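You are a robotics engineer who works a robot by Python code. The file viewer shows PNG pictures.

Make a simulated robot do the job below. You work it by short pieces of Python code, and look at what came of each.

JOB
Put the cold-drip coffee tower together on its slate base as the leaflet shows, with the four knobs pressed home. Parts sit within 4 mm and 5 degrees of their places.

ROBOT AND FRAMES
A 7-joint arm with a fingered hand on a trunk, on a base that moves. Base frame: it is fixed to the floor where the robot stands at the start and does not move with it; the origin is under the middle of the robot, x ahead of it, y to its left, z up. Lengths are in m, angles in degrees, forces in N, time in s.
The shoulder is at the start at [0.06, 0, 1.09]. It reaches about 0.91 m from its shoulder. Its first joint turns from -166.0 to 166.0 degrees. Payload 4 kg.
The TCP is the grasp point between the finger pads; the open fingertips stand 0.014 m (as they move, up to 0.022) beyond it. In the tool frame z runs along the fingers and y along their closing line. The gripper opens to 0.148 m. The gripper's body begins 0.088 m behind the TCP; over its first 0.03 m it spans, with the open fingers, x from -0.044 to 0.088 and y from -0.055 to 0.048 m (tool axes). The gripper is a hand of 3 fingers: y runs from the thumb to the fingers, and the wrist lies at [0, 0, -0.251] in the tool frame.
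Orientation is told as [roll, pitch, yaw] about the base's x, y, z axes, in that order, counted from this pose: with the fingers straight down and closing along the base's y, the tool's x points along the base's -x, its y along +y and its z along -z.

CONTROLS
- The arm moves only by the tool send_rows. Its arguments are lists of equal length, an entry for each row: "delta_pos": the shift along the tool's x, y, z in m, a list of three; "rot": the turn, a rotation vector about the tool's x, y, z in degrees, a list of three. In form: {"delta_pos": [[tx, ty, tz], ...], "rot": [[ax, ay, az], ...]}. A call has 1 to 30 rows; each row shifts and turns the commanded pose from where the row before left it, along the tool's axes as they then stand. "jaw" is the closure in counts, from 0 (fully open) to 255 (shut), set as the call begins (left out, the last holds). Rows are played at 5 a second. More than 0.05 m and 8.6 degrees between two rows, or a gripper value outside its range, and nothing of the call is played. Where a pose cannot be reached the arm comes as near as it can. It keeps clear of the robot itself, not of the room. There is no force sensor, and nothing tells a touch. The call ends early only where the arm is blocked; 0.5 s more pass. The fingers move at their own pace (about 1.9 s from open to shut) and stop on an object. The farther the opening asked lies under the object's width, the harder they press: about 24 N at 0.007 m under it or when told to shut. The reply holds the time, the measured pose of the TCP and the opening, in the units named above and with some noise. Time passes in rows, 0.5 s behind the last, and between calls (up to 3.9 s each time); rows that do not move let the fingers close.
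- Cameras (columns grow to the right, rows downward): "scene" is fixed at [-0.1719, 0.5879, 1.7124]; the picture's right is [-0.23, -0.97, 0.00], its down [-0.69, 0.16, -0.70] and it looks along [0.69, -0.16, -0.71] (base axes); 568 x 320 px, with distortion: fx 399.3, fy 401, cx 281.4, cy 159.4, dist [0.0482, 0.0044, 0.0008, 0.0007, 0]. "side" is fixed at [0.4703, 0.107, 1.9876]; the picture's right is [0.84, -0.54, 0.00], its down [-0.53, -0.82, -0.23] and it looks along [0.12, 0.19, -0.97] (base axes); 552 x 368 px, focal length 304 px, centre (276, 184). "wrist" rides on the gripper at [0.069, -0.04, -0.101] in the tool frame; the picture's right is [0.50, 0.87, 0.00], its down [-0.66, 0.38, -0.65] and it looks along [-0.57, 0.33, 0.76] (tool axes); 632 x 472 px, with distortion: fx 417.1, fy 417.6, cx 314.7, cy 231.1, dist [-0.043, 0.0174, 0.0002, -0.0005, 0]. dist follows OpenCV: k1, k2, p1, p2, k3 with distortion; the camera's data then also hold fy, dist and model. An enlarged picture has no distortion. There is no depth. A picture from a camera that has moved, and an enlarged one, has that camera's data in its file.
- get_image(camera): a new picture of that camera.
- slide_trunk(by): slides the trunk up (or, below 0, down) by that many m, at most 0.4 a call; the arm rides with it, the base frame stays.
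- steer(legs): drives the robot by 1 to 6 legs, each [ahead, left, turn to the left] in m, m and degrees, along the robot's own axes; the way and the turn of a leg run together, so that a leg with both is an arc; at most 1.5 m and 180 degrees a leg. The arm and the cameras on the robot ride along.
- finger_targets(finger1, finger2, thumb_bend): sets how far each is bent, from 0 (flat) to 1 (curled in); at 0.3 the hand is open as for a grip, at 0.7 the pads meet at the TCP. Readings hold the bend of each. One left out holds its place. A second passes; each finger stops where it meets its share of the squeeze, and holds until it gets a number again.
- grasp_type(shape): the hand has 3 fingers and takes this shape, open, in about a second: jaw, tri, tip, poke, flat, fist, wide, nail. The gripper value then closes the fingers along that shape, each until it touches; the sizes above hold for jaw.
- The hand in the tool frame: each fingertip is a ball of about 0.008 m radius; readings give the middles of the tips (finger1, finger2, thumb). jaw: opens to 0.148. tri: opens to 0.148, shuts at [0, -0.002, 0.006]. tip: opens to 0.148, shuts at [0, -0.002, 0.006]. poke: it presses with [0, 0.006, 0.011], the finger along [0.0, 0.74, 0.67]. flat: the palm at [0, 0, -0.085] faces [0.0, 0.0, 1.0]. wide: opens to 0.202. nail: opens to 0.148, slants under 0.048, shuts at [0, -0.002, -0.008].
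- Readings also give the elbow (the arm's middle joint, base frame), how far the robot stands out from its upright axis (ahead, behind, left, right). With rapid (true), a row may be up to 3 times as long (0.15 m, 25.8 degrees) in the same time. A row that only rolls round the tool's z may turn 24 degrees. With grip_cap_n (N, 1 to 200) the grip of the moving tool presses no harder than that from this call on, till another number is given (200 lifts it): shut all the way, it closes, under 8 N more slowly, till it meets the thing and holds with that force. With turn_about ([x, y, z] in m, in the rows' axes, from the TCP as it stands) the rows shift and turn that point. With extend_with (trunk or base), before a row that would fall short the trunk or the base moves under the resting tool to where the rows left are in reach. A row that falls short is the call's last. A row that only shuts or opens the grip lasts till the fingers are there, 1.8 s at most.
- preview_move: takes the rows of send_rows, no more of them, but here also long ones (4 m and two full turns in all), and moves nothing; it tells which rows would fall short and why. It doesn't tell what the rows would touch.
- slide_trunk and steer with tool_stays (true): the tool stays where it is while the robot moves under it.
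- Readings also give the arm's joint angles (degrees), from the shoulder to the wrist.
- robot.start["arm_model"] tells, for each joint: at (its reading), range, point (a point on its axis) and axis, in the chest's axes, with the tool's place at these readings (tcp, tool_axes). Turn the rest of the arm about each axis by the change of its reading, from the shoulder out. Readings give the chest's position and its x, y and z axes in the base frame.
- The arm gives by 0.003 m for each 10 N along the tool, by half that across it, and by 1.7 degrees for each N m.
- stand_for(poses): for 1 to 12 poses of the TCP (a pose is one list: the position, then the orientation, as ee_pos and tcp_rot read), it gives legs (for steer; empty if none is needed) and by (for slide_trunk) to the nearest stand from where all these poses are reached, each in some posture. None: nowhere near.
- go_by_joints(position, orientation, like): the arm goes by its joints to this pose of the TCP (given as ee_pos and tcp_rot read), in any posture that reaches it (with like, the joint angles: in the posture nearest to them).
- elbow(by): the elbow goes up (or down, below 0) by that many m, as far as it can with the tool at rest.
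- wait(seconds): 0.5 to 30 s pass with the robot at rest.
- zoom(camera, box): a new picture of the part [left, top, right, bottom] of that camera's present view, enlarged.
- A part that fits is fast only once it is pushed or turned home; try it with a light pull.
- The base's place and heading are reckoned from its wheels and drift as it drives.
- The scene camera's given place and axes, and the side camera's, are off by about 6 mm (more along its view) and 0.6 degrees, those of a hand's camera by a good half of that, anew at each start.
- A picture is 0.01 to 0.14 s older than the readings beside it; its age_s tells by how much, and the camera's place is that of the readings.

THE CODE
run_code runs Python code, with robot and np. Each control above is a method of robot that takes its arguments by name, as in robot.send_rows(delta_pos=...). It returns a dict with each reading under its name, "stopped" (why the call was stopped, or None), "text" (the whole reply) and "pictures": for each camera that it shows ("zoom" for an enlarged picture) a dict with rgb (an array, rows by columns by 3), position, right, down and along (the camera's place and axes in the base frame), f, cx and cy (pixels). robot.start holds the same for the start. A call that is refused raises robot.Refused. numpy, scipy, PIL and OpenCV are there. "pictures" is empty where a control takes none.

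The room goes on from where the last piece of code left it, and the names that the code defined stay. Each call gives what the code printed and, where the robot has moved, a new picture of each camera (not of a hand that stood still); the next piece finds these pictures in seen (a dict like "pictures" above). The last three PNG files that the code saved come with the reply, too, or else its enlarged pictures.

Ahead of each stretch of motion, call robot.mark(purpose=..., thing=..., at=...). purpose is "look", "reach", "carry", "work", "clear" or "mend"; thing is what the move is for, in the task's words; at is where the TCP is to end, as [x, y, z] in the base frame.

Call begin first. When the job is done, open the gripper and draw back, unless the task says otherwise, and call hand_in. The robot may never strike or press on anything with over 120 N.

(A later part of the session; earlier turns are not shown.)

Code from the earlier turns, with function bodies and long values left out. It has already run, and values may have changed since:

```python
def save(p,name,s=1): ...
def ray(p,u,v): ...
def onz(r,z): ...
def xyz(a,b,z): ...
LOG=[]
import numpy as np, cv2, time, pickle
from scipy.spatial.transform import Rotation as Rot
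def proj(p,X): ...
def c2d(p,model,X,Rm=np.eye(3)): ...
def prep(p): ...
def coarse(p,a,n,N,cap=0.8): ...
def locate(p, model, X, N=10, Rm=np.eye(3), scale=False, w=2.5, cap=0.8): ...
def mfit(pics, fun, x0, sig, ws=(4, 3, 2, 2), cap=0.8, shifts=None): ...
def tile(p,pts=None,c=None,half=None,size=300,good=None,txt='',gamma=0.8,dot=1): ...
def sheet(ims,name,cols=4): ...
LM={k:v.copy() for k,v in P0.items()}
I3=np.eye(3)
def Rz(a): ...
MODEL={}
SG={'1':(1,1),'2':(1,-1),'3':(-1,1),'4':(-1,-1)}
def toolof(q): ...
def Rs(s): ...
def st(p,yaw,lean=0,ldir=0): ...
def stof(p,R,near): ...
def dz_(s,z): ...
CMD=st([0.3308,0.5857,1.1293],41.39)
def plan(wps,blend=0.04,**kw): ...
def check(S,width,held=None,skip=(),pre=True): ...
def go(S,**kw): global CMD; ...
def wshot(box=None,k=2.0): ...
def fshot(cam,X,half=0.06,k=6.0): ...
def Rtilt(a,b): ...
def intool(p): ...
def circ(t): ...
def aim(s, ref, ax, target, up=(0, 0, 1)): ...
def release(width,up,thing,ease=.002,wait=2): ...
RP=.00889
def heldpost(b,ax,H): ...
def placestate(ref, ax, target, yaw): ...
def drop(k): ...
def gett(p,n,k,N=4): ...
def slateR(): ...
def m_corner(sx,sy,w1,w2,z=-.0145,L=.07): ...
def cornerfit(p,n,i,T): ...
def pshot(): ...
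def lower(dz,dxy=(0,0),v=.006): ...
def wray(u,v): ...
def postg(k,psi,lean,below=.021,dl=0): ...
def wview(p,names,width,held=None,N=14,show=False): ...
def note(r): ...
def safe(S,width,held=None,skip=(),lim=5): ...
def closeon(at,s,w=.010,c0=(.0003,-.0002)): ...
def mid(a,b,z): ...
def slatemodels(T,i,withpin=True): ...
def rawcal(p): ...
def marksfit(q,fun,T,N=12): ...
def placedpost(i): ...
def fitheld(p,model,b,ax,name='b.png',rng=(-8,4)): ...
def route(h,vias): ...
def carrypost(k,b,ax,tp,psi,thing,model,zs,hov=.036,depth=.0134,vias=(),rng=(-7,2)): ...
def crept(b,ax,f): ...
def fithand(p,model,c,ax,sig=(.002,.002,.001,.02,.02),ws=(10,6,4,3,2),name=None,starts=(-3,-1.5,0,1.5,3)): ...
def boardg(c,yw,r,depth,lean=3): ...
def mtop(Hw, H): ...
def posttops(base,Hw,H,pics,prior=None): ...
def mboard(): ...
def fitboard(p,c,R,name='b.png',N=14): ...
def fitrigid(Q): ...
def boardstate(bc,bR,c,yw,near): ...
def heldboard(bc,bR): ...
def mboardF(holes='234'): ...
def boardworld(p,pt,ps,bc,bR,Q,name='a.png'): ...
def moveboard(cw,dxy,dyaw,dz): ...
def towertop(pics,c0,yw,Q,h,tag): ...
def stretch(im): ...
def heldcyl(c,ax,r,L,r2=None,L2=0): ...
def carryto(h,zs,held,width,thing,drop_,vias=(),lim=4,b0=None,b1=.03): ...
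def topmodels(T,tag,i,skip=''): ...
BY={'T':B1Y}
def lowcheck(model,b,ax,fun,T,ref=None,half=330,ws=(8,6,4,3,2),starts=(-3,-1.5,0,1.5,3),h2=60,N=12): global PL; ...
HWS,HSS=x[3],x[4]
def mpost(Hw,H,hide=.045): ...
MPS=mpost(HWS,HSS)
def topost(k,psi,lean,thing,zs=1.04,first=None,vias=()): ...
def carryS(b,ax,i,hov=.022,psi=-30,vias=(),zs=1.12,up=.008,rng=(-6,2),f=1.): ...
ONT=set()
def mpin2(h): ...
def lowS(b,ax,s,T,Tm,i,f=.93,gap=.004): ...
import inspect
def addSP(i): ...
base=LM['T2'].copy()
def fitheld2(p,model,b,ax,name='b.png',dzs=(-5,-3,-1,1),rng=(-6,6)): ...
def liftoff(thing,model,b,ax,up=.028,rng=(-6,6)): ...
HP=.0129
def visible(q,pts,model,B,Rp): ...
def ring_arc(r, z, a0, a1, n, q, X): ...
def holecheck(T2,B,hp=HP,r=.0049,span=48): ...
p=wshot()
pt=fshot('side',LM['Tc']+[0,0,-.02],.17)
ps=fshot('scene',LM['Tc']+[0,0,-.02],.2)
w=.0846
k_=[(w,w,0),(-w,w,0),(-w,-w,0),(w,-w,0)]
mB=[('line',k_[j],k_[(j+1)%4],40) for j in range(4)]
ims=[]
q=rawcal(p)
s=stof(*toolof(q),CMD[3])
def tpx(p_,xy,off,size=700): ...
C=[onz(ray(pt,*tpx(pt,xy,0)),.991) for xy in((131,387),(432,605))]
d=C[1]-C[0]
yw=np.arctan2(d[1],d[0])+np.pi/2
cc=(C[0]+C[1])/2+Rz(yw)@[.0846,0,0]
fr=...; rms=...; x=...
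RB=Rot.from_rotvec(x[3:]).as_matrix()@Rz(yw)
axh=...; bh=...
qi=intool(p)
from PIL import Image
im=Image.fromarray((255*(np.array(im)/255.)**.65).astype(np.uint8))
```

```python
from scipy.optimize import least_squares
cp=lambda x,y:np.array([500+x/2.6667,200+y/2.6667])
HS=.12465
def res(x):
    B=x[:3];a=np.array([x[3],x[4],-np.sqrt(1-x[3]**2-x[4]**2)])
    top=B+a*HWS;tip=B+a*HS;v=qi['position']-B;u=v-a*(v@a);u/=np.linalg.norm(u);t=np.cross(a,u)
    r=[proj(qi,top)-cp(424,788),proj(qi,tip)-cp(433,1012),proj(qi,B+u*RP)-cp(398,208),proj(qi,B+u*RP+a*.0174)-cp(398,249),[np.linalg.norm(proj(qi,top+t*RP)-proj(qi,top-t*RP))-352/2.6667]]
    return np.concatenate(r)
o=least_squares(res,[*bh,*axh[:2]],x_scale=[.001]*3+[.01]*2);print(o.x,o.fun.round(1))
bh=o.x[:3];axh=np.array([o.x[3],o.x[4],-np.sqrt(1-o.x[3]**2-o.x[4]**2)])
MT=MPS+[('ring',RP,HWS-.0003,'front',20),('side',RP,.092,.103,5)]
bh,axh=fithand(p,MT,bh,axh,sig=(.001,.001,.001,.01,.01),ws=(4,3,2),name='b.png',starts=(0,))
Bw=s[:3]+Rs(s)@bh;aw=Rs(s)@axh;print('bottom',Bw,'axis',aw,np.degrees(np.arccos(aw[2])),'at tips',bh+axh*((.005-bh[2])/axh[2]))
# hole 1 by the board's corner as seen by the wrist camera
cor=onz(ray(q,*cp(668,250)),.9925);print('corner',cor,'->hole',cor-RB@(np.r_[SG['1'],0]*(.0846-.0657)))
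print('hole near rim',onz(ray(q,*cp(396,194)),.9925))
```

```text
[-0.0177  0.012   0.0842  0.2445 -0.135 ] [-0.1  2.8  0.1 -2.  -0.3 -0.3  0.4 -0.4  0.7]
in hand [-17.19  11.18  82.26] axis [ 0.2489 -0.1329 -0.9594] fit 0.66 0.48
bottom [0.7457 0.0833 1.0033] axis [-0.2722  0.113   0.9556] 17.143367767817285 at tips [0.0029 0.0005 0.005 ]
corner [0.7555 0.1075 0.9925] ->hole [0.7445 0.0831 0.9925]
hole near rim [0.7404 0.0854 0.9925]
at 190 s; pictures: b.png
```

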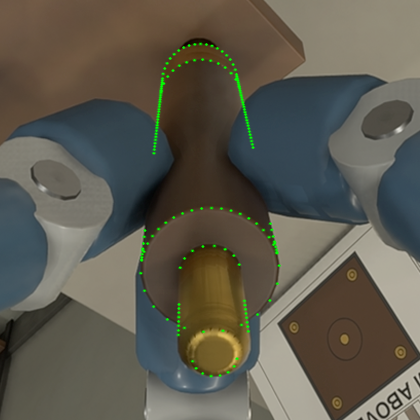

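```python
robot.mark(purpose='mend',thing='short post',at=dz_(CMD,.005)[:3].tolist())
r=go(plan([dz_(CMD,.005)],v=.001,acc=.0005));print(r['fingertips'])
def boardnow(x0,yw,name='a.png'):
    pt=fshot('side',LM['Tc']+[0,0,-.02],.17);ps=fshot('scene',LM['Tc']+[0,0,-.02],.2);best=None
    for f in np.linspace(0,1,9):
        c0=LM['Tc']+(x0-LM['Tc'])*f;y0=BY['T']+(yw-BY['T'])*f
        x,sd,fr,rms=mfit([pt,ps],lambda x:[(mB,x[:3],Rot.from_rotvec(x[3:]).as_matrix()@Rz(y0))],[*c0,0,0,0],[.002,.002,.001,.005,.005,.02],(6,4,3,2,1.5))
        if best is None or fr>best[0]:best=(fr,rms,x,y0)
    fr,rms,x,y0=best;RB=Rot.from_rotvec(x[3:]).as_matrix()@Rz(y0);print('board',((x[:3]-LM['Tc'])*1e3).round(1),'dyaw',np.degrees(y0+x[5]-BY['T']).round(2),'tilt',np.degrees(x[3:5]).round(2),round(fr,2),round(rms,2))
    for i in '1234':
        h0=LM['Tc']+Rz(BY['T'])@(np.r_[SG[i],0]*.0657);h1=x[:3]+RB@(np.r_[SG[i],0]*.0657);print(i,((h1-h0)*1e3).round(1),end='; ')
    sheet([tile(p_,c2d(p_,mB,x[:3],RB)[0],c=proj(p_,LM['Tc']+[0,0,-.02]),half=p_['rgb'].shape[0]*.5,size=600,gamma=.7) for p_ in(pt,ps)],name);return x[:3],y0+x[5]
XR,YR=x[:3].copy(),yw+x[5]
xb,yb=boardnow(XR,YR)
p=wshot();bh,axh=fithand(p,MT,bh,axh,sig=(.002,.002,.002,.03,.03),ws=(10,8,6,4,3,2),name='b.png')
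```

```text
t 191.5 read-cmd [-0.1 -2.4  2.3] [-0.1  0.2  0.1] w 0.0166 q [40, 40, -39, 73, 25, 74, -76]
[[0.0138, 0.0069, 0.0044], [-0.0108, 0.0061, 0.0035], [-0.0004, -0.013, 0.0048]]
board [ 5.4 -4.2  0.9] dyaw -5.8 tilt [0.16 0.08] 0.49 0.31
1 [14.2 -7.5  1.1]; 2 [  2.1 -13.    0.7]; 3 [8.7 4.6 1.1]; 4 [-3.4 -0.9  0.7]; in hand [-15.27   8.32  82.67] axis [ 0.2231 -0.0944 -0.9702] fit 0.76 0.42
at 192 s; pictures: scene, wrist, side, a.png, b.png
```

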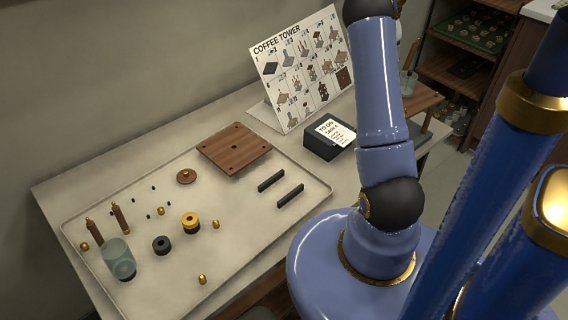

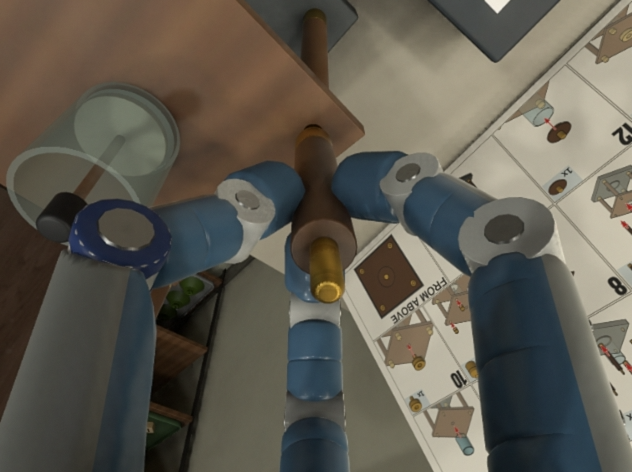

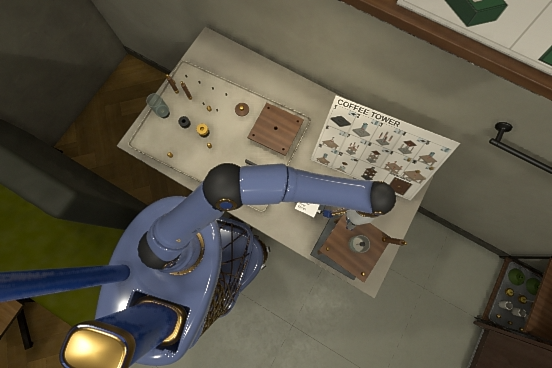

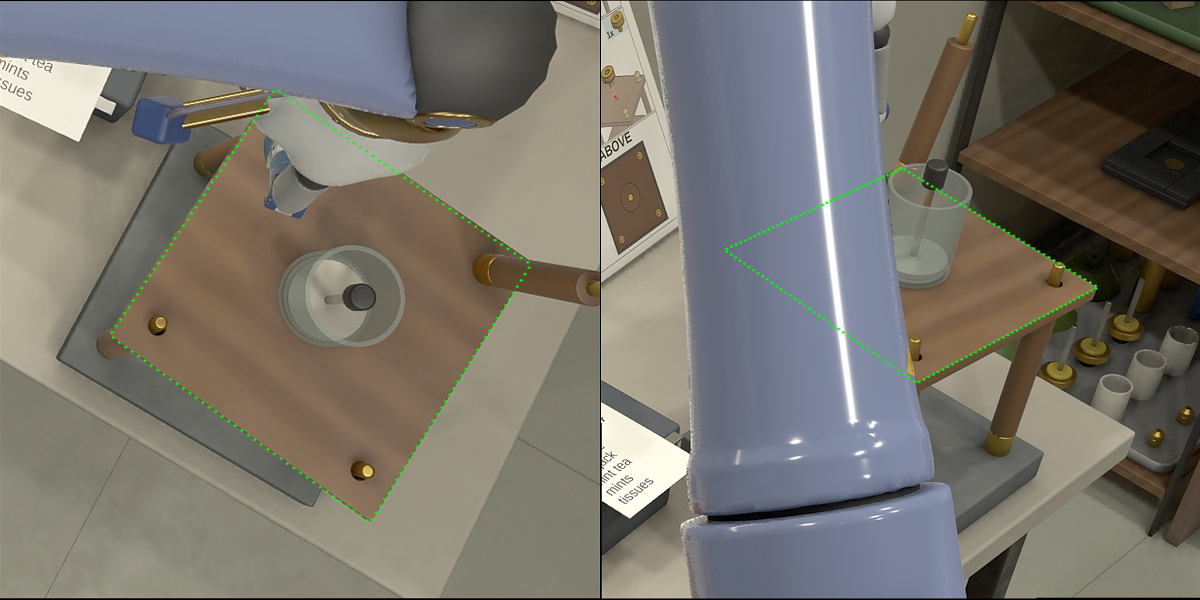

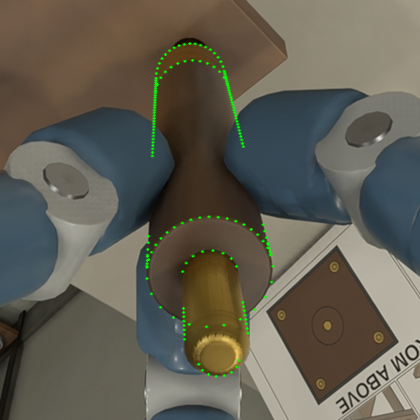

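```python
q=rawcal(p);s=stof(*toolof(q),CMD[3]);Bw=s[:3]+Rs(s)@bh;aw=Rs(s)@axh;print('bottom',Bw,'axis',aw)
def pivotpath(s,b,ax,target,up,n,f=1.):
    # smooth path turning about the in-hand point b, which goes straight to target
    R=Rs(s);B0=s[:3]+R@b;bp,ap=crept(b,ax,f);a=R@ap;v=np.cross(a,up);v=v/np.linalg.norm(v)*np.arcsin(np.linalg.norm(v));out=[]
    for u in np.linspace(0,1,n+1):
        t=u*u*(3-2*u)*.6+.4*u;Rn=Rot.from_rotvec(v*t).as_matrix()@R;bt=crept(b,ax,1+(f-1)*u)[0]
        out.append(stof(B0+(np.asarray(target)-B0)*t-Rn@bt,Rn,s[3])-(s-CMD))
    out[0]=CMD.copy();return np.array(out)
tg=np.array([.7270,.0888,Bw[2]]);S=pivotpath(s,bh,axh,tg,[0,0,1],14,.88);print(S[-1]);check(S,.016)
```

```text
bottom [0.7418 0.0831 1.0045] axis [-0.2182  0.1164  0.9689]
[  0.7282   0.0871   1.0852 -51.6013 -10.9885   5.948 ]
rows 14 reach 0.573..0.628 psi -30..-29 clear [(49.3, 'glass1', 14, 43), (55.8, 'filter', 14, 39), (62.7, 'P1', 14, 29), (75.0, 'SP2', 14, 19)]
at 192 s; pictures: none, as the robot has not moved
```

```python
robot.mark(purpose='mend',thing='short post',at=S[-1,:3].tolist())
r=go(S);print(r['fingertips'])
xb,yb=boardnow(XR,YR)
p=wshot();bp,ap=crept(bh,axh,.88);bh,axh=fitheld2(p,MT,bp,ap,name='b.png',dzs=(-2,0,2),rng=(-6,6))
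q=rawcal(p);s=stof(*toolof(q),CMD[3]);Bw=s[:3]+Rs(s)@bh;aw=Rs(s)@axh;print('bottom',Bw,'axis',np.degrees(aw))
```

```text
t 194.6 read-cmd [-1.7 -0.7  5. ] [-0.2  0.2 -0.3] w 0.0155 q [48, 52, -36, 50, 26, 95, -73]
[[0.0127, 0.0066, 0.0052], [-0.0113, 0.0058, 0.0037], [-0.0004, -0.013, 0.0048]]
board [-1.6 -0.4  0.3] dyaw 0.07 tilt [-0.01  0.12] 0.49 0.24
1 [-1.7 -0.4  0.3]; 2 [-1.6 -0.3  0.2]; 3 [-1.7 -0.5  0.5]; 4 [-1.5 -0.5  0.4]; in hand [-9.76  7.84 84.17] axis [ 0.146  -0.0841 -0.9857] fit 0.78 0.41
bottom [0.7233 0.0914 1.0036] axis [ 1.7229 -2.1682 57.2288]
at 195 s; pictures: scene, wrist, side, a.png, b.png
```

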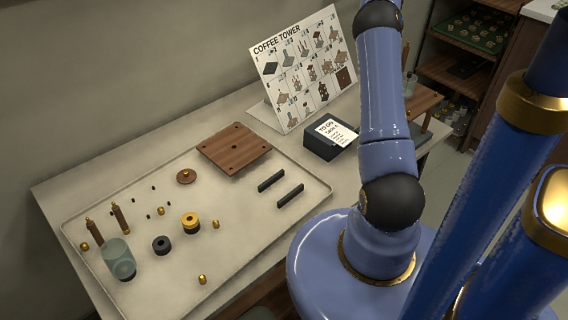

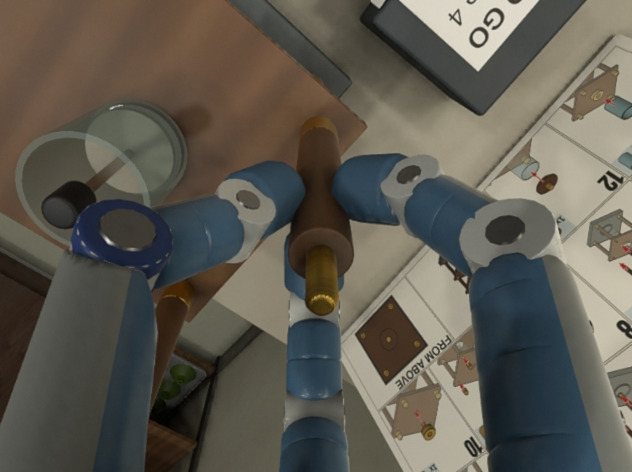

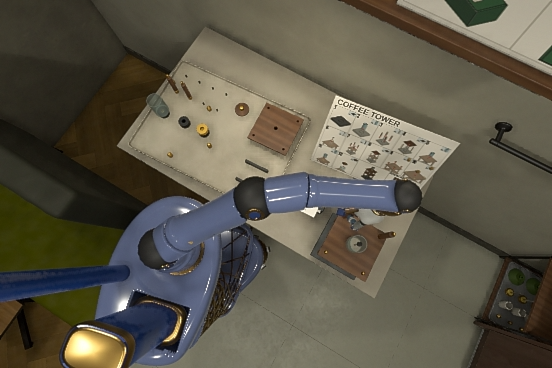

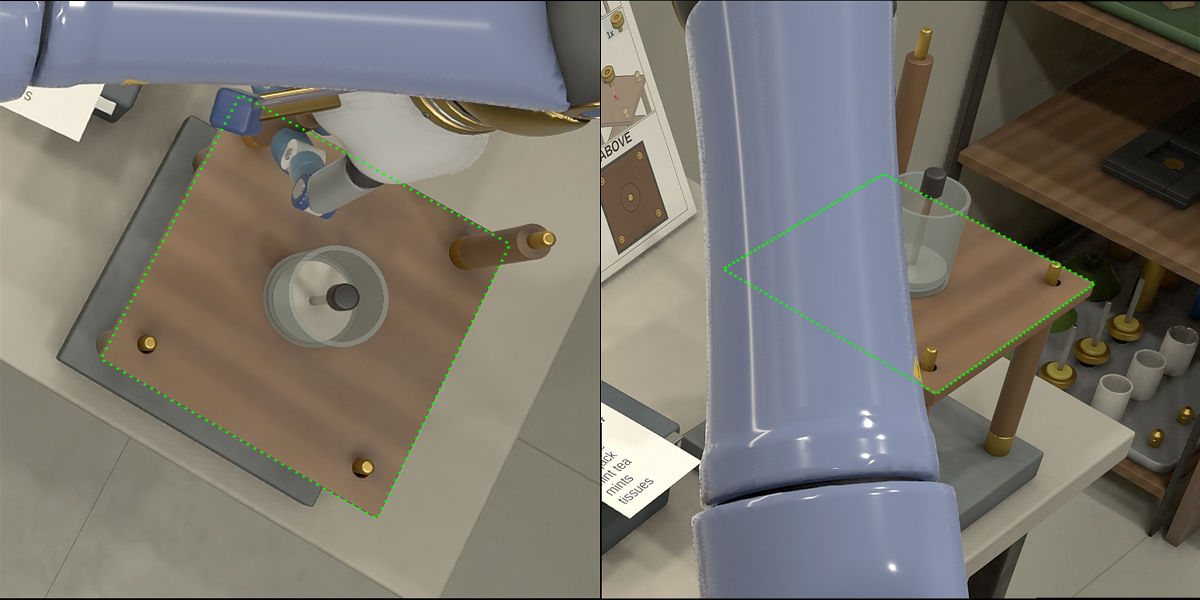

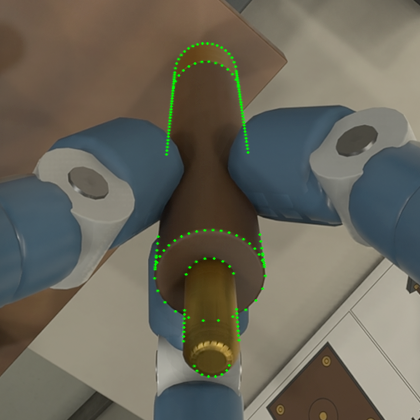

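```python
h=st(np.array([.7262,.0912,1.0045+.028+.0865]),CMD[3],0,0)
robot.mark(purpose='mend',thing='short post',at=h[:3].tolist())
S=plan([dz_(CMD,.012),h],.006,v=.006,acc=.002,w=2.);check(S,.016)
r=go(S);p=wshot();bp,ap=crept(bh,axh,.8);bh,axh=fitheld2(p,MT,bp,ap,name='b.png',dzs=(-2,0,2),rng=(-6,6))
xb,yb=boardnow(XR,YR)
```

```text
rows 10 reach 0.587..0.630 psi -30..-29 clear [(49.3, 'glass1', 0, 43), (55.8, 'filter', 0, 39), (62.7, 'P1', 0, 29), (75.0, 'SP2', 0, 19)]
t 197.4 read-cmd [-2.3 -1.   0.6] [-0.2 -0.1  0.1] w 0.014 q [41, 39, -38, 68, 24, 79, -74]
in hand [-3.72  5.32 86.6 ] axis [ 0.0648 -0.0492 -0.9967] fit 0.84 0.34
board [-1.3 -0.8  0.3] dyaw -0.08 tilt [-0.01  0.14] 0.52 0.26
1 [-1.2 -0.8  0.2]; 2 [-1.4 -0.9  0.1]; 3 [-1.3 -0.6  0.5]; 4 [-1.5 -0.7  0.4];
at 197 s; pictures: scene, wrist, side, b.png, a.png
```

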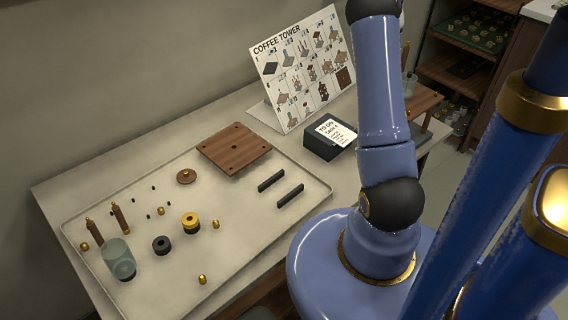

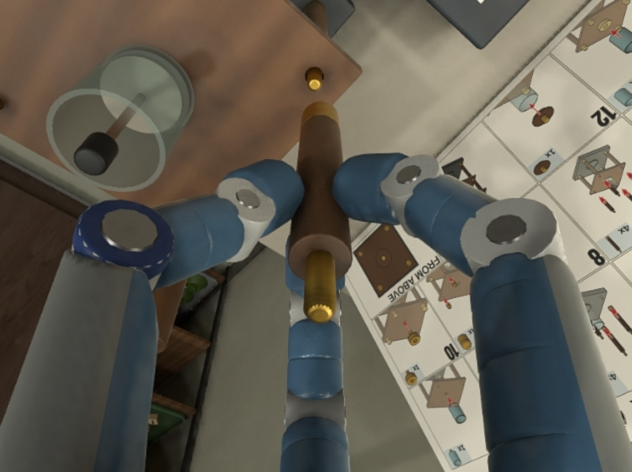

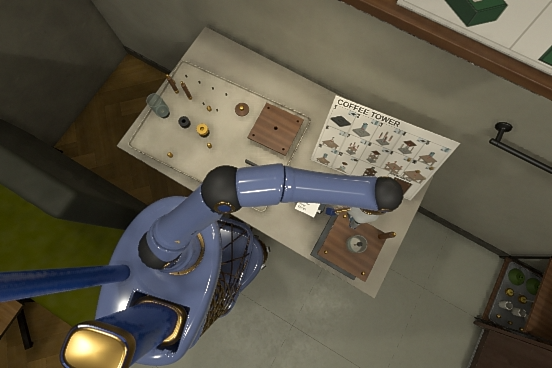

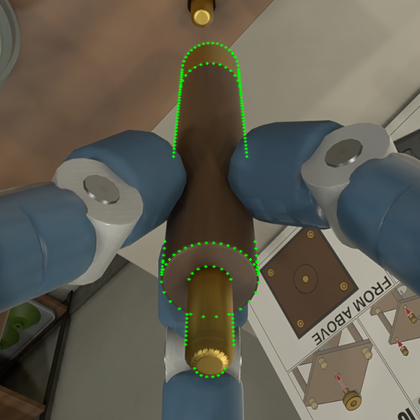

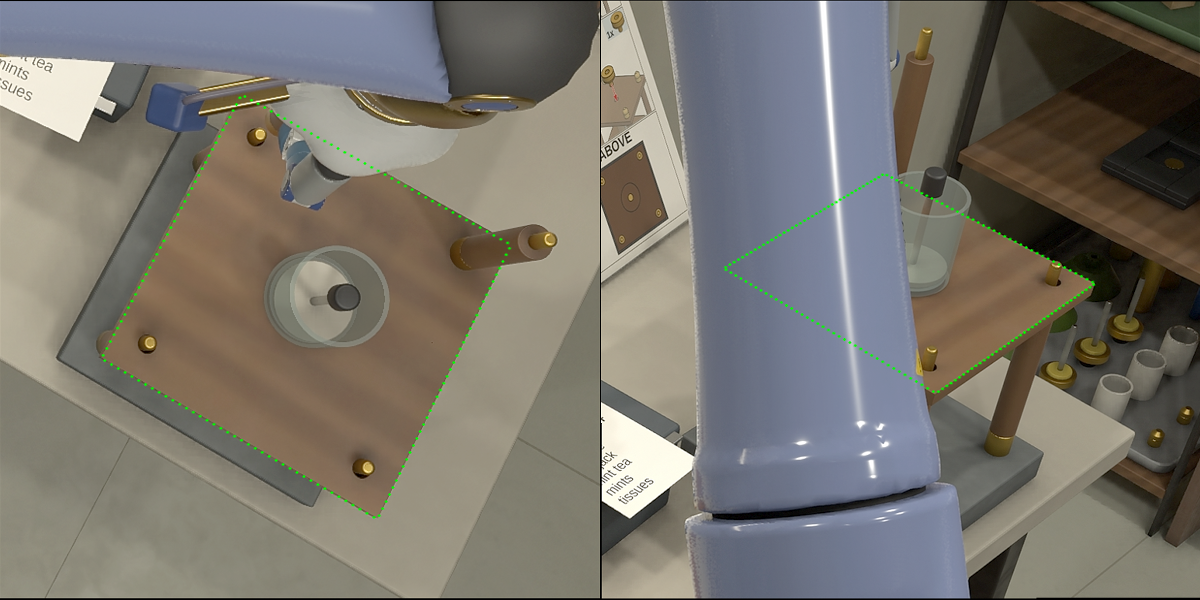

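```python
r=robot.wait(seconds=12);note(r)
p=wshot();bp,ap=crept(bh,axh,.4);bh,axh=fitheld2(p,MT,bp,ap,name='b.png',dzs=(-1,1,3),rng=(-4,4))
q=rawcal(p)
def pinmodel(q,X): return [('ring',.00215,.0,'all',14),('side',.004,-HP+.001,-.004,8),('ring',.0032,-.001,'back',8)]
rr=locate(q,MODEL['T1'],np.array([.7255,.0885,1.0045]),N=10);T=onz(ray(q,*rr['uv']),1.0045);print(T,rr['frac'])
sheet([tile(q,np.r_[c2d(q,MODEL['T1'],T,I3)[0],c2d(q,[('ring',.0049,-HP,'all',30)],T,I3)[0]],c=proj(q,T),half=45,size=600,gamma=.6)],'a.png')
```

```text
t 209.4 read-cmd [-2.1 -1.2  0.5] [-0.3 -0.1  0.2] w 0.0159 q [41, 39, -38, 68, 24, 79, -74]
in hand [-5.18  5.15 85.93] axis [ 0.0854 -0.0513 -0.995 ] fit 0.85 0.36
[0.7255 0.0895 1.0045] 0.8947368421052632
at 209 s; pictures: scene, wrist, side, b.png, a.png
```

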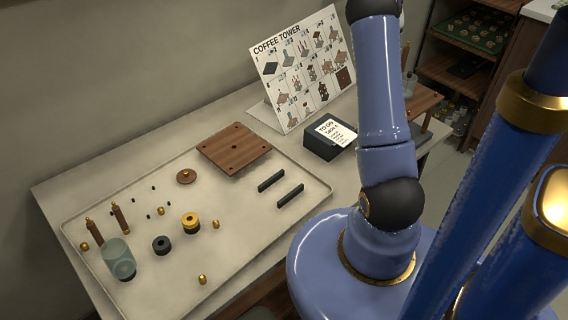

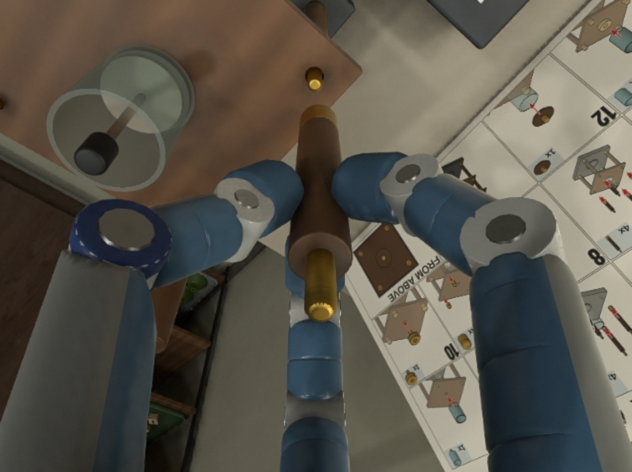

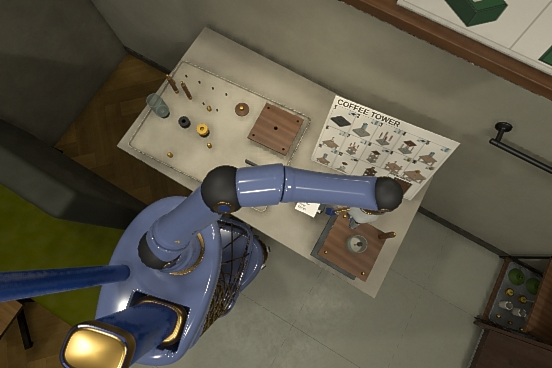

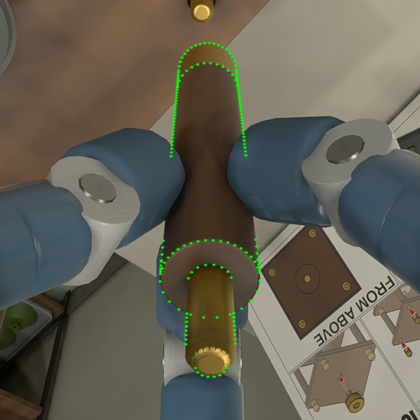

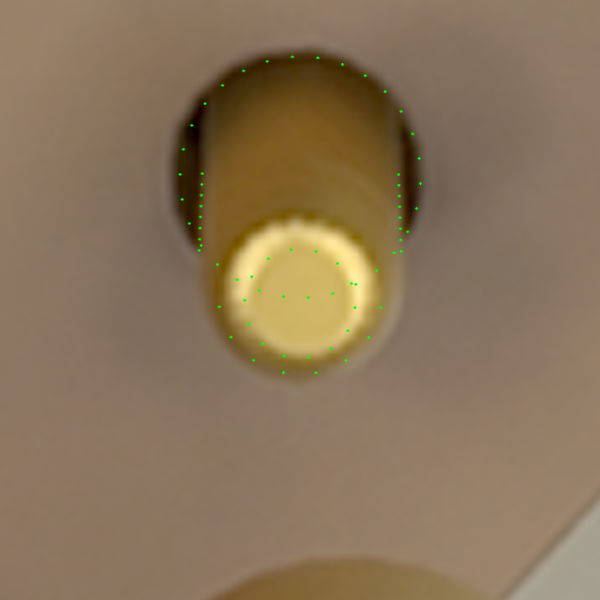

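```python
ZT=1.0045
def edgesfun(i,tag='T',hp=HP,yw=None):
    sg=np.array(SG[i],float);w=.0846;o=.0657;cx,cy=sg*(w-o)
    m=[('line',(cx,cy-sg[1]*.003,-hp),(cx,cy-sg[1]*.075,-hp),70),('line',(cx-sg[0]*.003,cy,-hp),(cx-sg[0]*.075,cy,-hp),70)]
    return lambda X:[(m,X,Rz(BY[tag] if yw is None else yw))]
def fitxy(q,fun,X0,N=10):
    o=[c2d(q,*m) for m in fun(X0)];a=np.concatenate([v[0] for v in o]);nn=np.concatenate([v[1] for v in o])
    X1=X0
    if N:
        sh,_=coarse(q,a,nn,N);X1=onz(ray(q,*(proj(q,X0)+sh)),X0[2])
    x,sd,fr,rms=mfit([q],fun,X1,[.002,.002,1e-6],(3,2,2,1.5));return x,fr,rms
def pinrefs(p,i,T0,tag='T',hp=HP):
    q=rawcal(p);rr=locate(q,MODEL[tag+i],T0,N=10);T=onz(ray(q,*rr['uv']),T0[2])
    fh=lambda X:[(ring_arc(.0049,-hp,-100,100,24,q,T),X,I3)];H,fr,rms=fitxy(q,fh,T,6)
    fe=edgesfun(i,tag,hp);E,fr2,rms2=fitxy(q,fe,H,3)
    print('pin',T,round(rr['frac'],2),'hole-pin',((H-T)*1e3).round(2),round(fr,2),'edges-pin',((E-T)*1e3).round(2),round(fr2,2),round(rms2,2))
    sheet([tile(q,np.r_[c2d(q,MODEL[tag+i],T,I3)[0],c2d(q,*fh(H)[0])[0]],c=proj(q,T),half=45,size=500,gamma=.6),tile(q,c2d(q,*fe(E)[0])[0],c=proj(q,T),half=190,size=500,gamma=.6)],'c.png')
    return dict(T=T,H=H-T,E=E-T,fe=fe,hp=hp,s=stof(*toolof(q),CMD[3]))
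def low2(model,b,ax,R,ref=0,starts=(-3,-1.5,0,1.5,3),hole=True):
    global PL
    p=PL=wshot();b,ax=fithand(p,model,b,ax,sig=(.002,.002,.001,.02,.02),ws=(8,6,4,3,2),starts=starts)
    q=rawcal(p);s=stof(*toolof(q),CMD[3]);B=s[:3]+Rs(s)@b;Bt=B+Rs(s)@ax*ref
    E,fr,rms=fitxy(q,R['fe'],R['T']+R['E'],7);Te=E-R['E'];print('part-pin by edges',((Bt-Te)*1e3).round(2),round(fr,2),round(rms,2),'axis',np.degrees(Rs(s)@ax)[:2].round(2))
    a=[c2d(q,*R['fe'](E)[0])[0],c2d(q,model,B,Rtilt(*(Rs(s)@ax)[:2]))[0]];Th=None
    if hole:
        fh=lambda X:[(ring_arc(.0049,-R['hp'],-45,45,14,q,Te),X,I3)];H,fr,rms=fitxy(q,fh,Te+R['H'],4);Th=H-R['H'];print('part-pin by hole',((Bt-Th)*1e3).round(2),round(fr,2));a.append(c2d(q,*fh(H)[0])[0])
    a=np.concatenate(a);sheet([tile(q,a,c=proj(q,Te)+[0,130],half=330,size=500,gamma=.6),tile(q,a,c=proj(q,Te),half=70,size=500,gamma=.6)],'a.png')
    return b,ax,s,Bt,Te,Th
R1=pinrefs(p,'1',T)
s=R1['s'];g=aim(s,bh,axh,R1['T']+[0,0,.003]);print(g)
S=plan([dz_(g,.008),g],.006,v=.008,acc=.004,w=2.);safe(S,.016)
```

```text
pin [0.7245 0.0899 1.0045] 0.76 hole-pin [ 0.59 -0.48  0.  ] 1.0 edges-pin [ 0.54 -0.56  0.  ] 0.68 0.24
[  0.7261   0.0895   1.0929 -51.6016  -5.2639   2.0048]
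rows 5 reach 0.602 clear [(54.7, 'glass1'), (61.8, 'filter'), (71.9, 'P1')]
at 209 s; pictures: c.png
```

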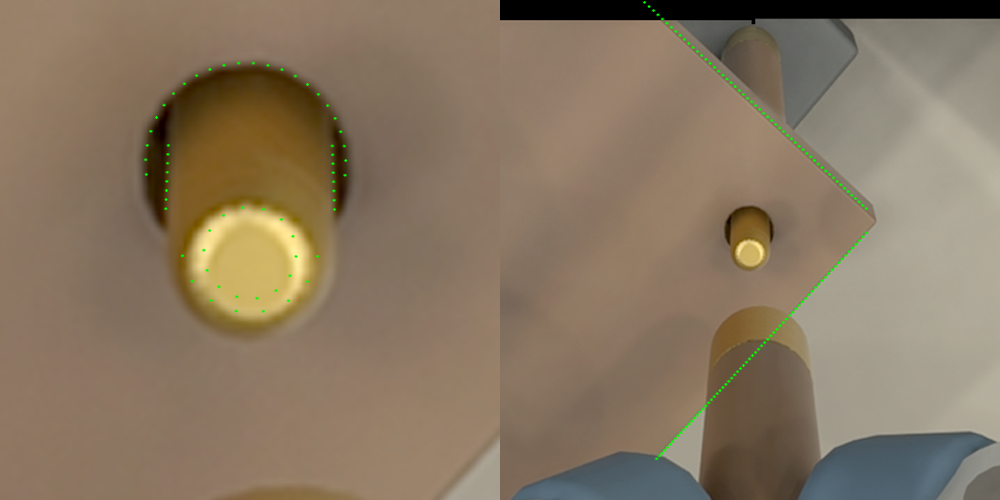

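```python
import cv2
from scipy import ndimage as ndi
def tipblob(q,T0,rad=.0065):
    c=proj(q,T0);k=q['f']/np.linalg.norm(q['position']-T0);R=int(rad*k)+3;x0,y0=int(c[0])-R,int(c[1])-R
    im=q['rgb'][y0:y0+2*R+1,x0:x0+2*R+1].astype(np.float32);Y=im[...,0]+im[...,1]-.6*im[...,2];U=6
    Y=cv2.resize(Y,None,fx=U,fy=U,interpolation=cv2.INTER_CUBIC);top=np.percentile(Y,93);bg=np.median(Y);M=ndi.binary_fill_holes(Y>bg+.45*(top-bg))
    L,n=ndi.label(M);sz=ndi.sum(M,L,range(1,n+1));M=L==1+np.argmax(sz);yy,xx=np.nonzero(M)
    uv=np.array([(xx.mean()+.5)/U-.5+x0,(yy.mean()+.5)/U-.5+y0]);r=np.sqrt(M.sum()/np.pi)/U/k
    X=onz(ray(q,*uv),T0[2]-.0007);X[2]=T0[2];return X,r
def pinrefs(p,i,T0,tag='T',hp=HP):
    q=rawcal(p);T,r_=tipblob(q,T0);T,r_=tipblob(q,T)
    fh=lambda X:[(ring_arc(.0049,-hp,-100,100,24,q,T),X,I3)];H,fr,rms=fitxy(q,fh,T,6)
    fe=edgesfun(i,tag,hp);E,fr2,rms2=fitxy(q,fe,H,3)
    print('pin',T,'r %.2f'%(r_*1e3),'hole-pin',((H-T)*1e3).round(2),round(fr,2),'edges-pin',((E-T)*1e3).round(2),round(fr2,2),round(rms2,2))
    sheet([tile(q,np.r_[c2d(q,[('ring',.00215,0,'all',16),('ring',.003,-.0007,'all',20),('side',.004,-hp+.001,-.004,8)],T,I3)[0],c2d(q,*fh(H)[0])[0]],c=proj(q,T),half=45,size=500,gamma=.6),tile(q,c2d(q,*fe(E)[0])[0],c=proj(q,T),half=190,size=500,gamma=.6)],'c.png')
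    return dict(T=T,H=H-T,E=E-T,fe=fe,hp=hp,s=stof(*toolof(q),CMD[3]))
R1=pinrefs(p,'1',T)
s=R1['s'];g=aim(s,bh,axh,R1['T']+[0,0,.003]);print(g)
S=plan([dz_(g,.008),g],.006,v=.008,acc=.004,w=2.);safe(S,.016)
```

```text
pin [0.7252 0.0896 1.0045] r 2.92 hole-pin [-0.08 -0.17  0.  ] 0.96 edges-pin [-0.13 -0.24  0.  ] 0.67 0.23
[  0.7267   0.0892   1.0929 -51.6016  -5.2639   2.0048]
rows 5 reach 0.603 clear [(54.5, 'glass1'), (61.6, 'filter'), (72.0, 'P1')]
at 209 s; pictures: c.png
```

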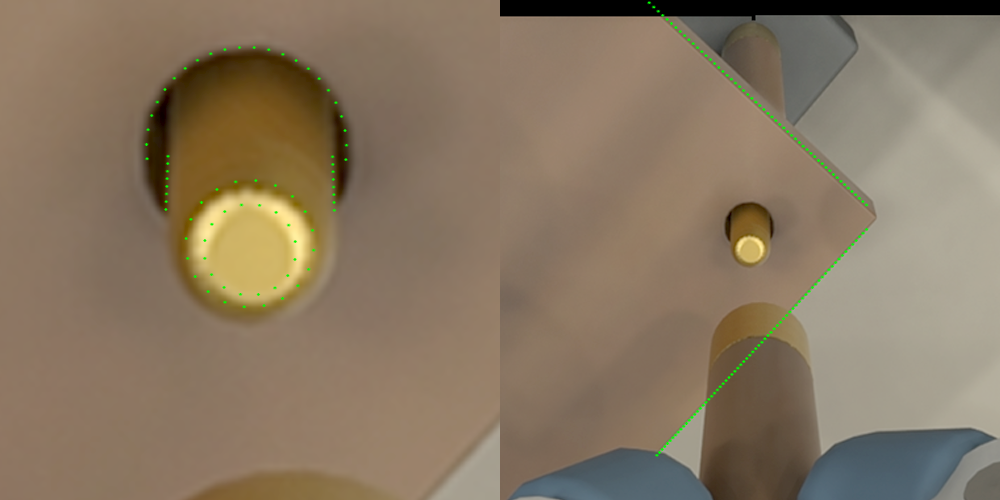

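```python
_tb=tipblob
def tipblob(q,T0,rad=.0065):
    X,r=_tb(q,T0,rad);v=X-q['position'];v[2]=0;return X+v/np.linalg.norm(v)*.0002,r
R1=pinrefs(p,'1',T)
s=R1['s'];g=aim(s,bh,axh,R1['T']+[0,0,.003])
S=plan([dz_(g,.008),g],.006,v=.008,acc=.004,w=2.);safe(S,.016)
robot.mark(purpose='carry',thing='short post',at=dz_(g,-.016)[:3].tolist());go(S)
b1,ax1,s,Bt,Te,Th=low2(MT,bh,axh,R1)
```

```text
pin [0.7254 0.0896 1.0045] r 2.92 hole-pin [-0.26 -0.1   0.  ] 1.0 edges-pin [-0.31 -0.17  0.  ] 0.67 0.22
rows 5 reach 0.603 clear [(54.5, 'glass1'), (61.5, 'filter'), (72.0, 'P1')]
t 210.9 read-cmd [-2.3 -2.1  0.8] [-0.3  0.  -0.2] w 0.0151 q [43, 45, -39, 62, 25, 85, -74]
in hand [-4.96  5.72 86.02] axis [ 0.0822 -0.0573 -0.995 ] fit 0.83 0.37
part-pin by edges [-0.   -0.64  4.26] 0.68 0.18 axis [-0.28 -0.35]
part-pin by hole [ 0.1  -0.53  4.26] 1.0
at 211 s; pictures: scene, wrist, side, c.png, a.png
```

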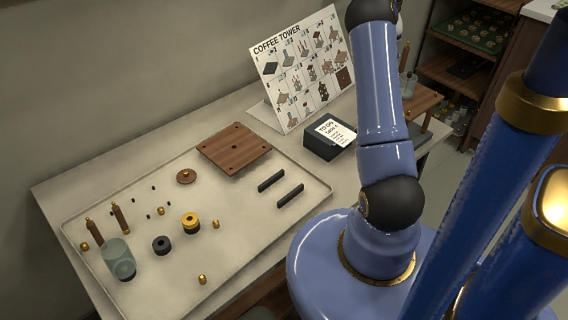

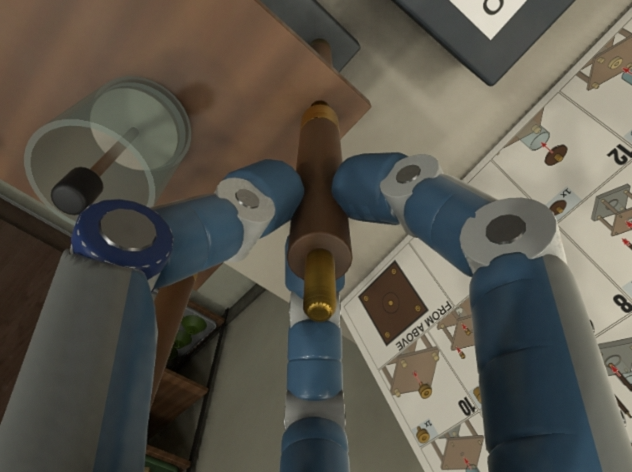

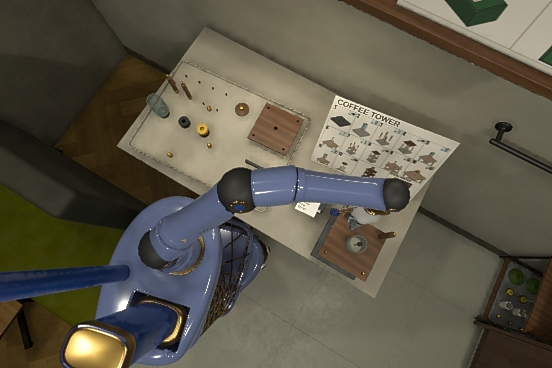

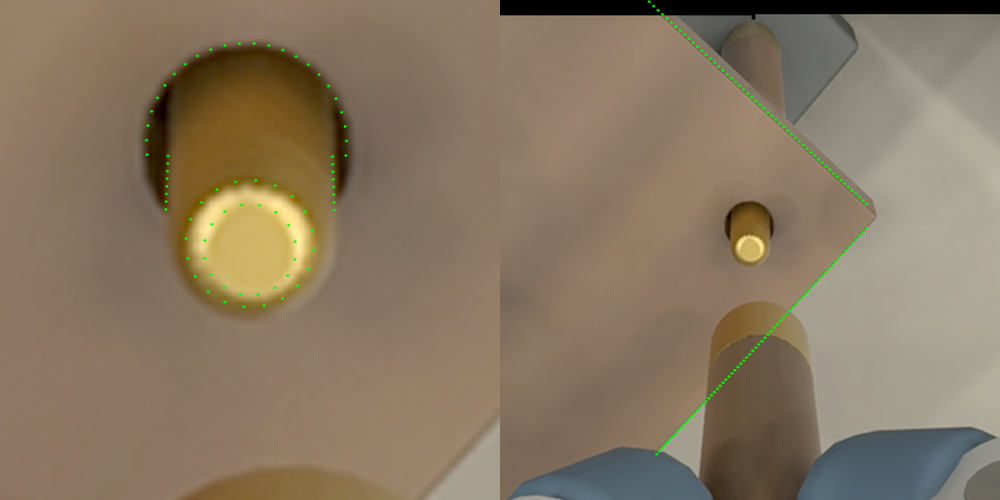

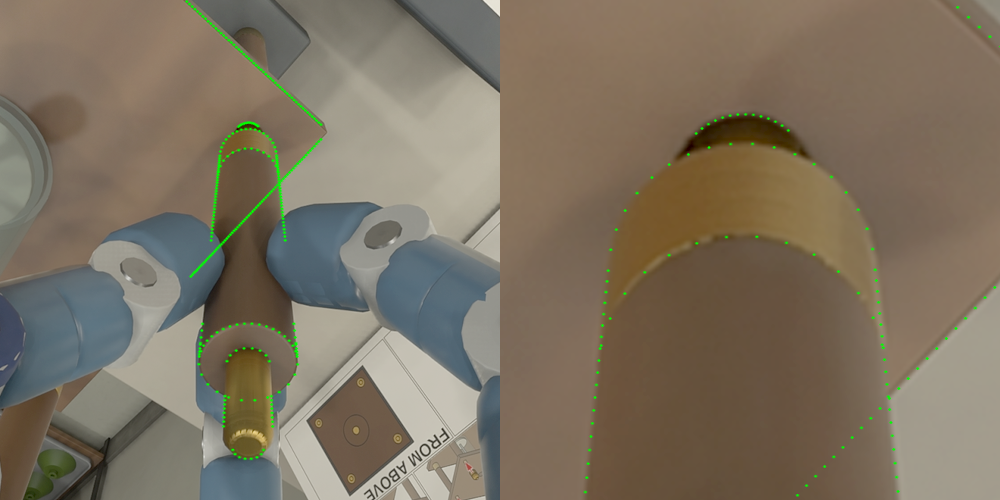

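```python
r=lower(.009,(0.,.0006),v=.003)
b2,ax2,s,Bt,Te,Th=low2(MT,b1,ax1,R1,hole=False);print('moved in hand',((b2-b1)*1e3).round(2),'board',((Te-R1['T'])*1e3).round(1))
```

```text
t 212.2 read-cmd [-2.6 -2.3  0.4] [-0.3  0.  -0.2] w 0.0151 q [43, 46, -38, 64, 25, 83, -74]
in hand [-5.21  5.72 86.15] axis [ 0.0841 -0.0565 -0.9949] fit 0.82 0.38
part-pin by edges [-0.15  0.99 -5.94] 0.74 0.21 axis [-0.25  0.01]
moved in hand [-0.25 -0.    0.12] board [-0.7  0.2 -0. ]
at 212 s; pictures: scene, wrist, side, a.png
```

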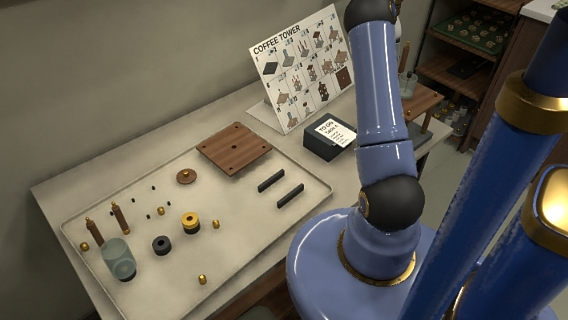

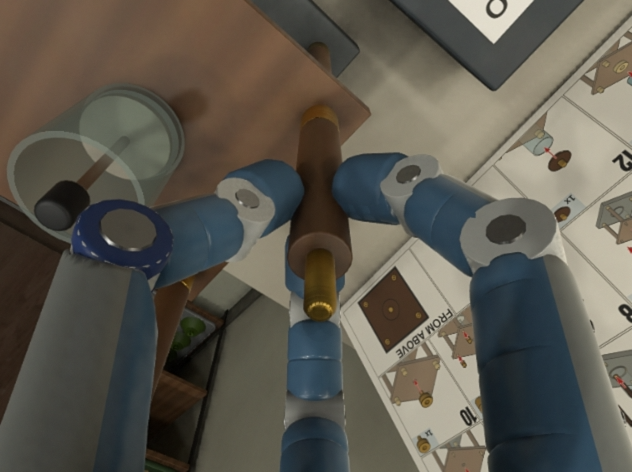

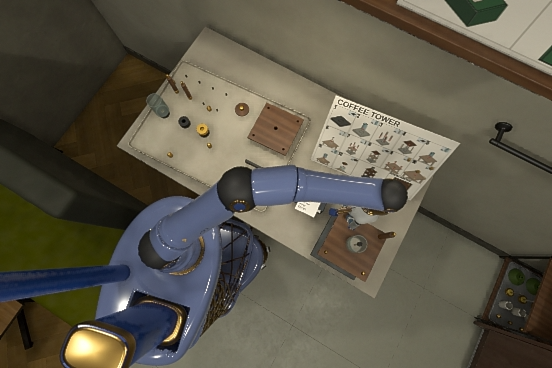

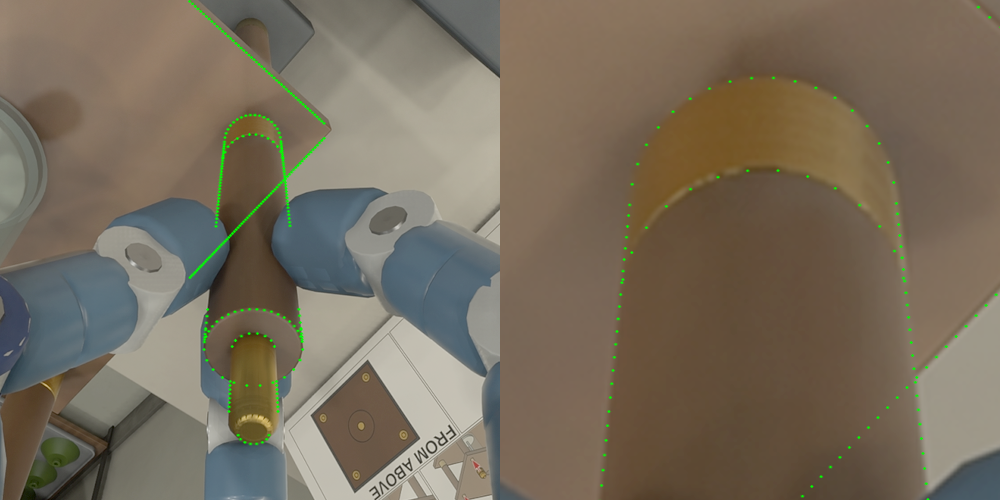

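```python
r=lower(.0082,(0.,-.0004),v=.003)
b3,ax3,s,Bt,Te,Th=low2(MT,b2,ax2,R1,hole=False);print('moved in hand',((b3-b2)*1e3).round(2),'board',((Te-R1['T'])*1e3).round(1))
```

```text
t 213.3 read-cmd [-2.1 -3.5  1.4] [-0.4  0.  -0. ] w 0.0151 q [43, 46, -38, 64, 26, 82, -74]
in hand [-4.61  5.84 85.55] axis [ 0.0816 -0.0605 -0.9948] fit 0.84 0.42
part-pin by edges [  0.03   0.65 -12.39] 0.75 0.19 axis [-0.35 -0.44]
moved in hand [ 0.59  0.12 -0.59] board [-0.1 -0.  -0. ]
at 213 s; pictures: scene, wrist, side, a.png
```

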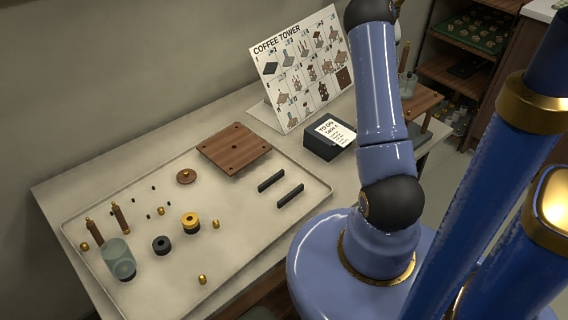

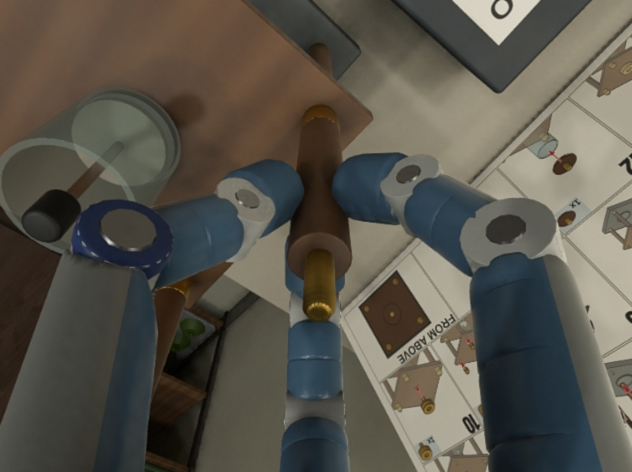

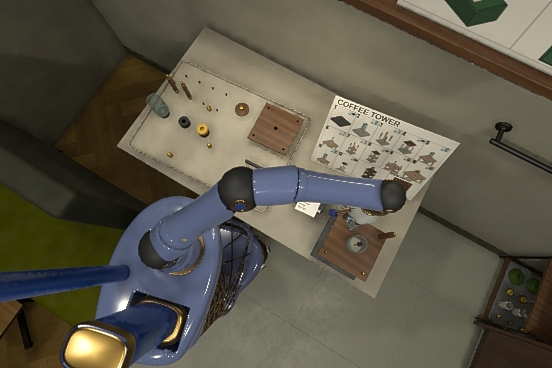

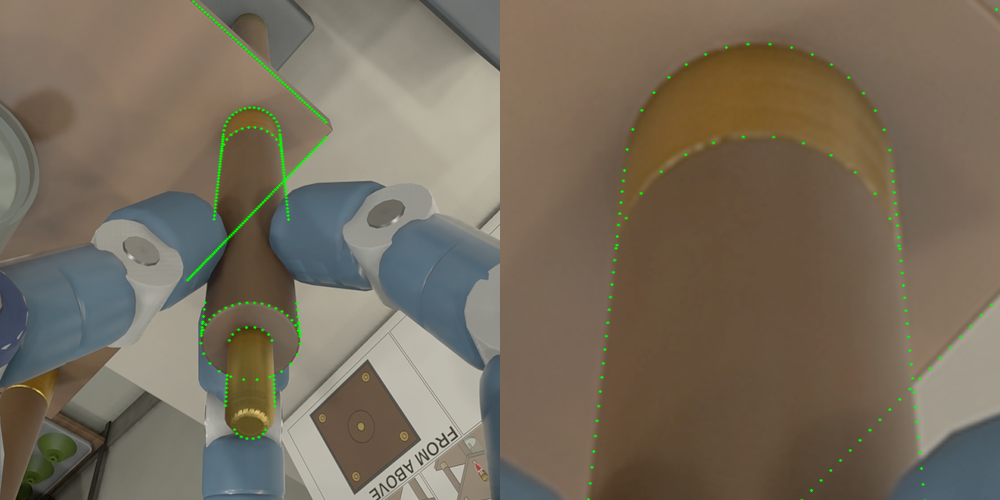

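```python
ONT.add('1');addSP('1')
r=release(.045,.062,'short post',ease=.001)
b,ax,at,s=topost('S2',-30,0,'short post',vias=[xyz(.66,.12,1.12)])
```

```text
t 216.0 read-cmd [-3.4 -2.1  2.1] [-0.3  0.  -0.2] w 0.0448 q [45, 44, -38, 55, 24, 92, -72]
rows 25 reach 0.633 clear [(11.3, 'SP1'), (11.8, 'S2'), (31.6, 'g2')]
t 221.5 read-cmd [ 1.4 -1.3  0.4] [-0.4 -0.2  0.3] w 0.0448 q [-22, 64, -4, 50, 4, 64, -62]
w36 ['S1', 'S2b'] of 13 max px 0.7 true-cmd [1.9 0.5 1.4] [-0.27 -0.25  0.26]
in hand [ 1.24  0.13 89.24] axis [ 0.0008  0.0047 -1.    ] fit 0.9 0.28
at tips [1.3053 0.521  5.    ] map [1.3551 0.5967 5.    ]
at 221 s; pictures: scene, wrist, side, a.png
```

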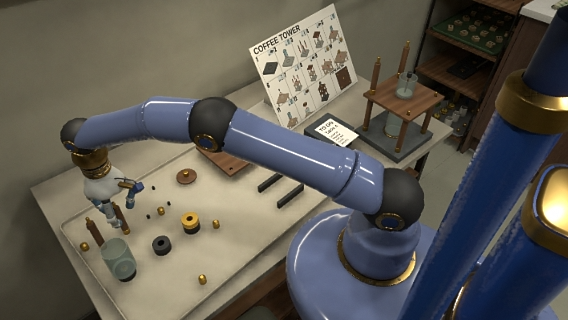

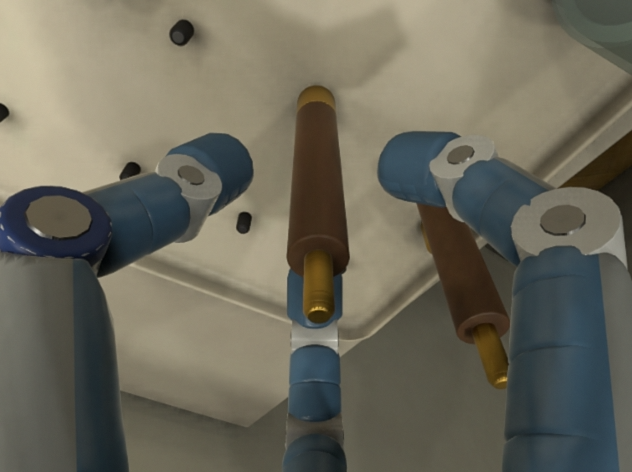

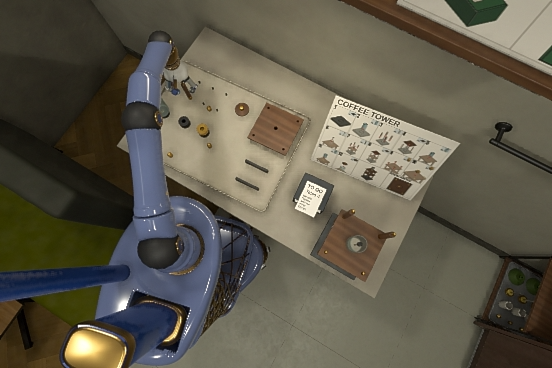

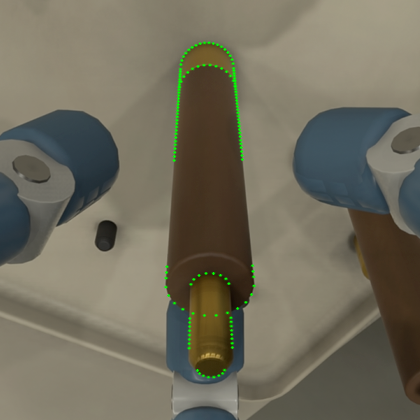

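```python
xb,yb=boardnow(LM['Tc']+[.002,0,0],BY['T']+.001,'c.png')
closeon(at,s)
b,ax=liftoff('short post',MPS,b-np.r_[at[:2],0],ax,up=.025);drop('S2')
```

```text
board [-0.7 -0.4 -0.2] dyaw 0.01 tilt [-0.22 -0.32] 0.69 0.34
1 [-0.7 -0.4 -0.4]; 2 [-0.7 -0.4  0.4]; 3 [-0.7 -0.4 -0.8]; 4 [-0.6 -0.4 -0.1]; t 222.5 read-cmd [ 2.4 -0.8  1.2] [-0.4 -0.2  0.3] w 0.0139 q [-22, 64, -4, 50, 4, 64, -62]
[[0.013, 0.0082, 0.0056], [-0.0126, 0.0069, 0.0055], [0.0004, -0.014, 0.0052]]
t 223.8 read-cmd [-0.9 -2.2  2.1] [-0.4 -0.2  0.3] w 0.0154 q [-22, 61, -4, 51, 4, 67, -61]
[[0.0137, 0.0063, 0.0047], [-0.0122, 0.0065, 0.0058], [-0.0005, -0.0131, 0.0054]]
in hand [ 0.43  0.31 87.62] axis [ 0.0087  0.0062 -0.9999] fit 0.92 0.33
at 224 s; pictures: scene, wrist, side, c.png, b.png
```

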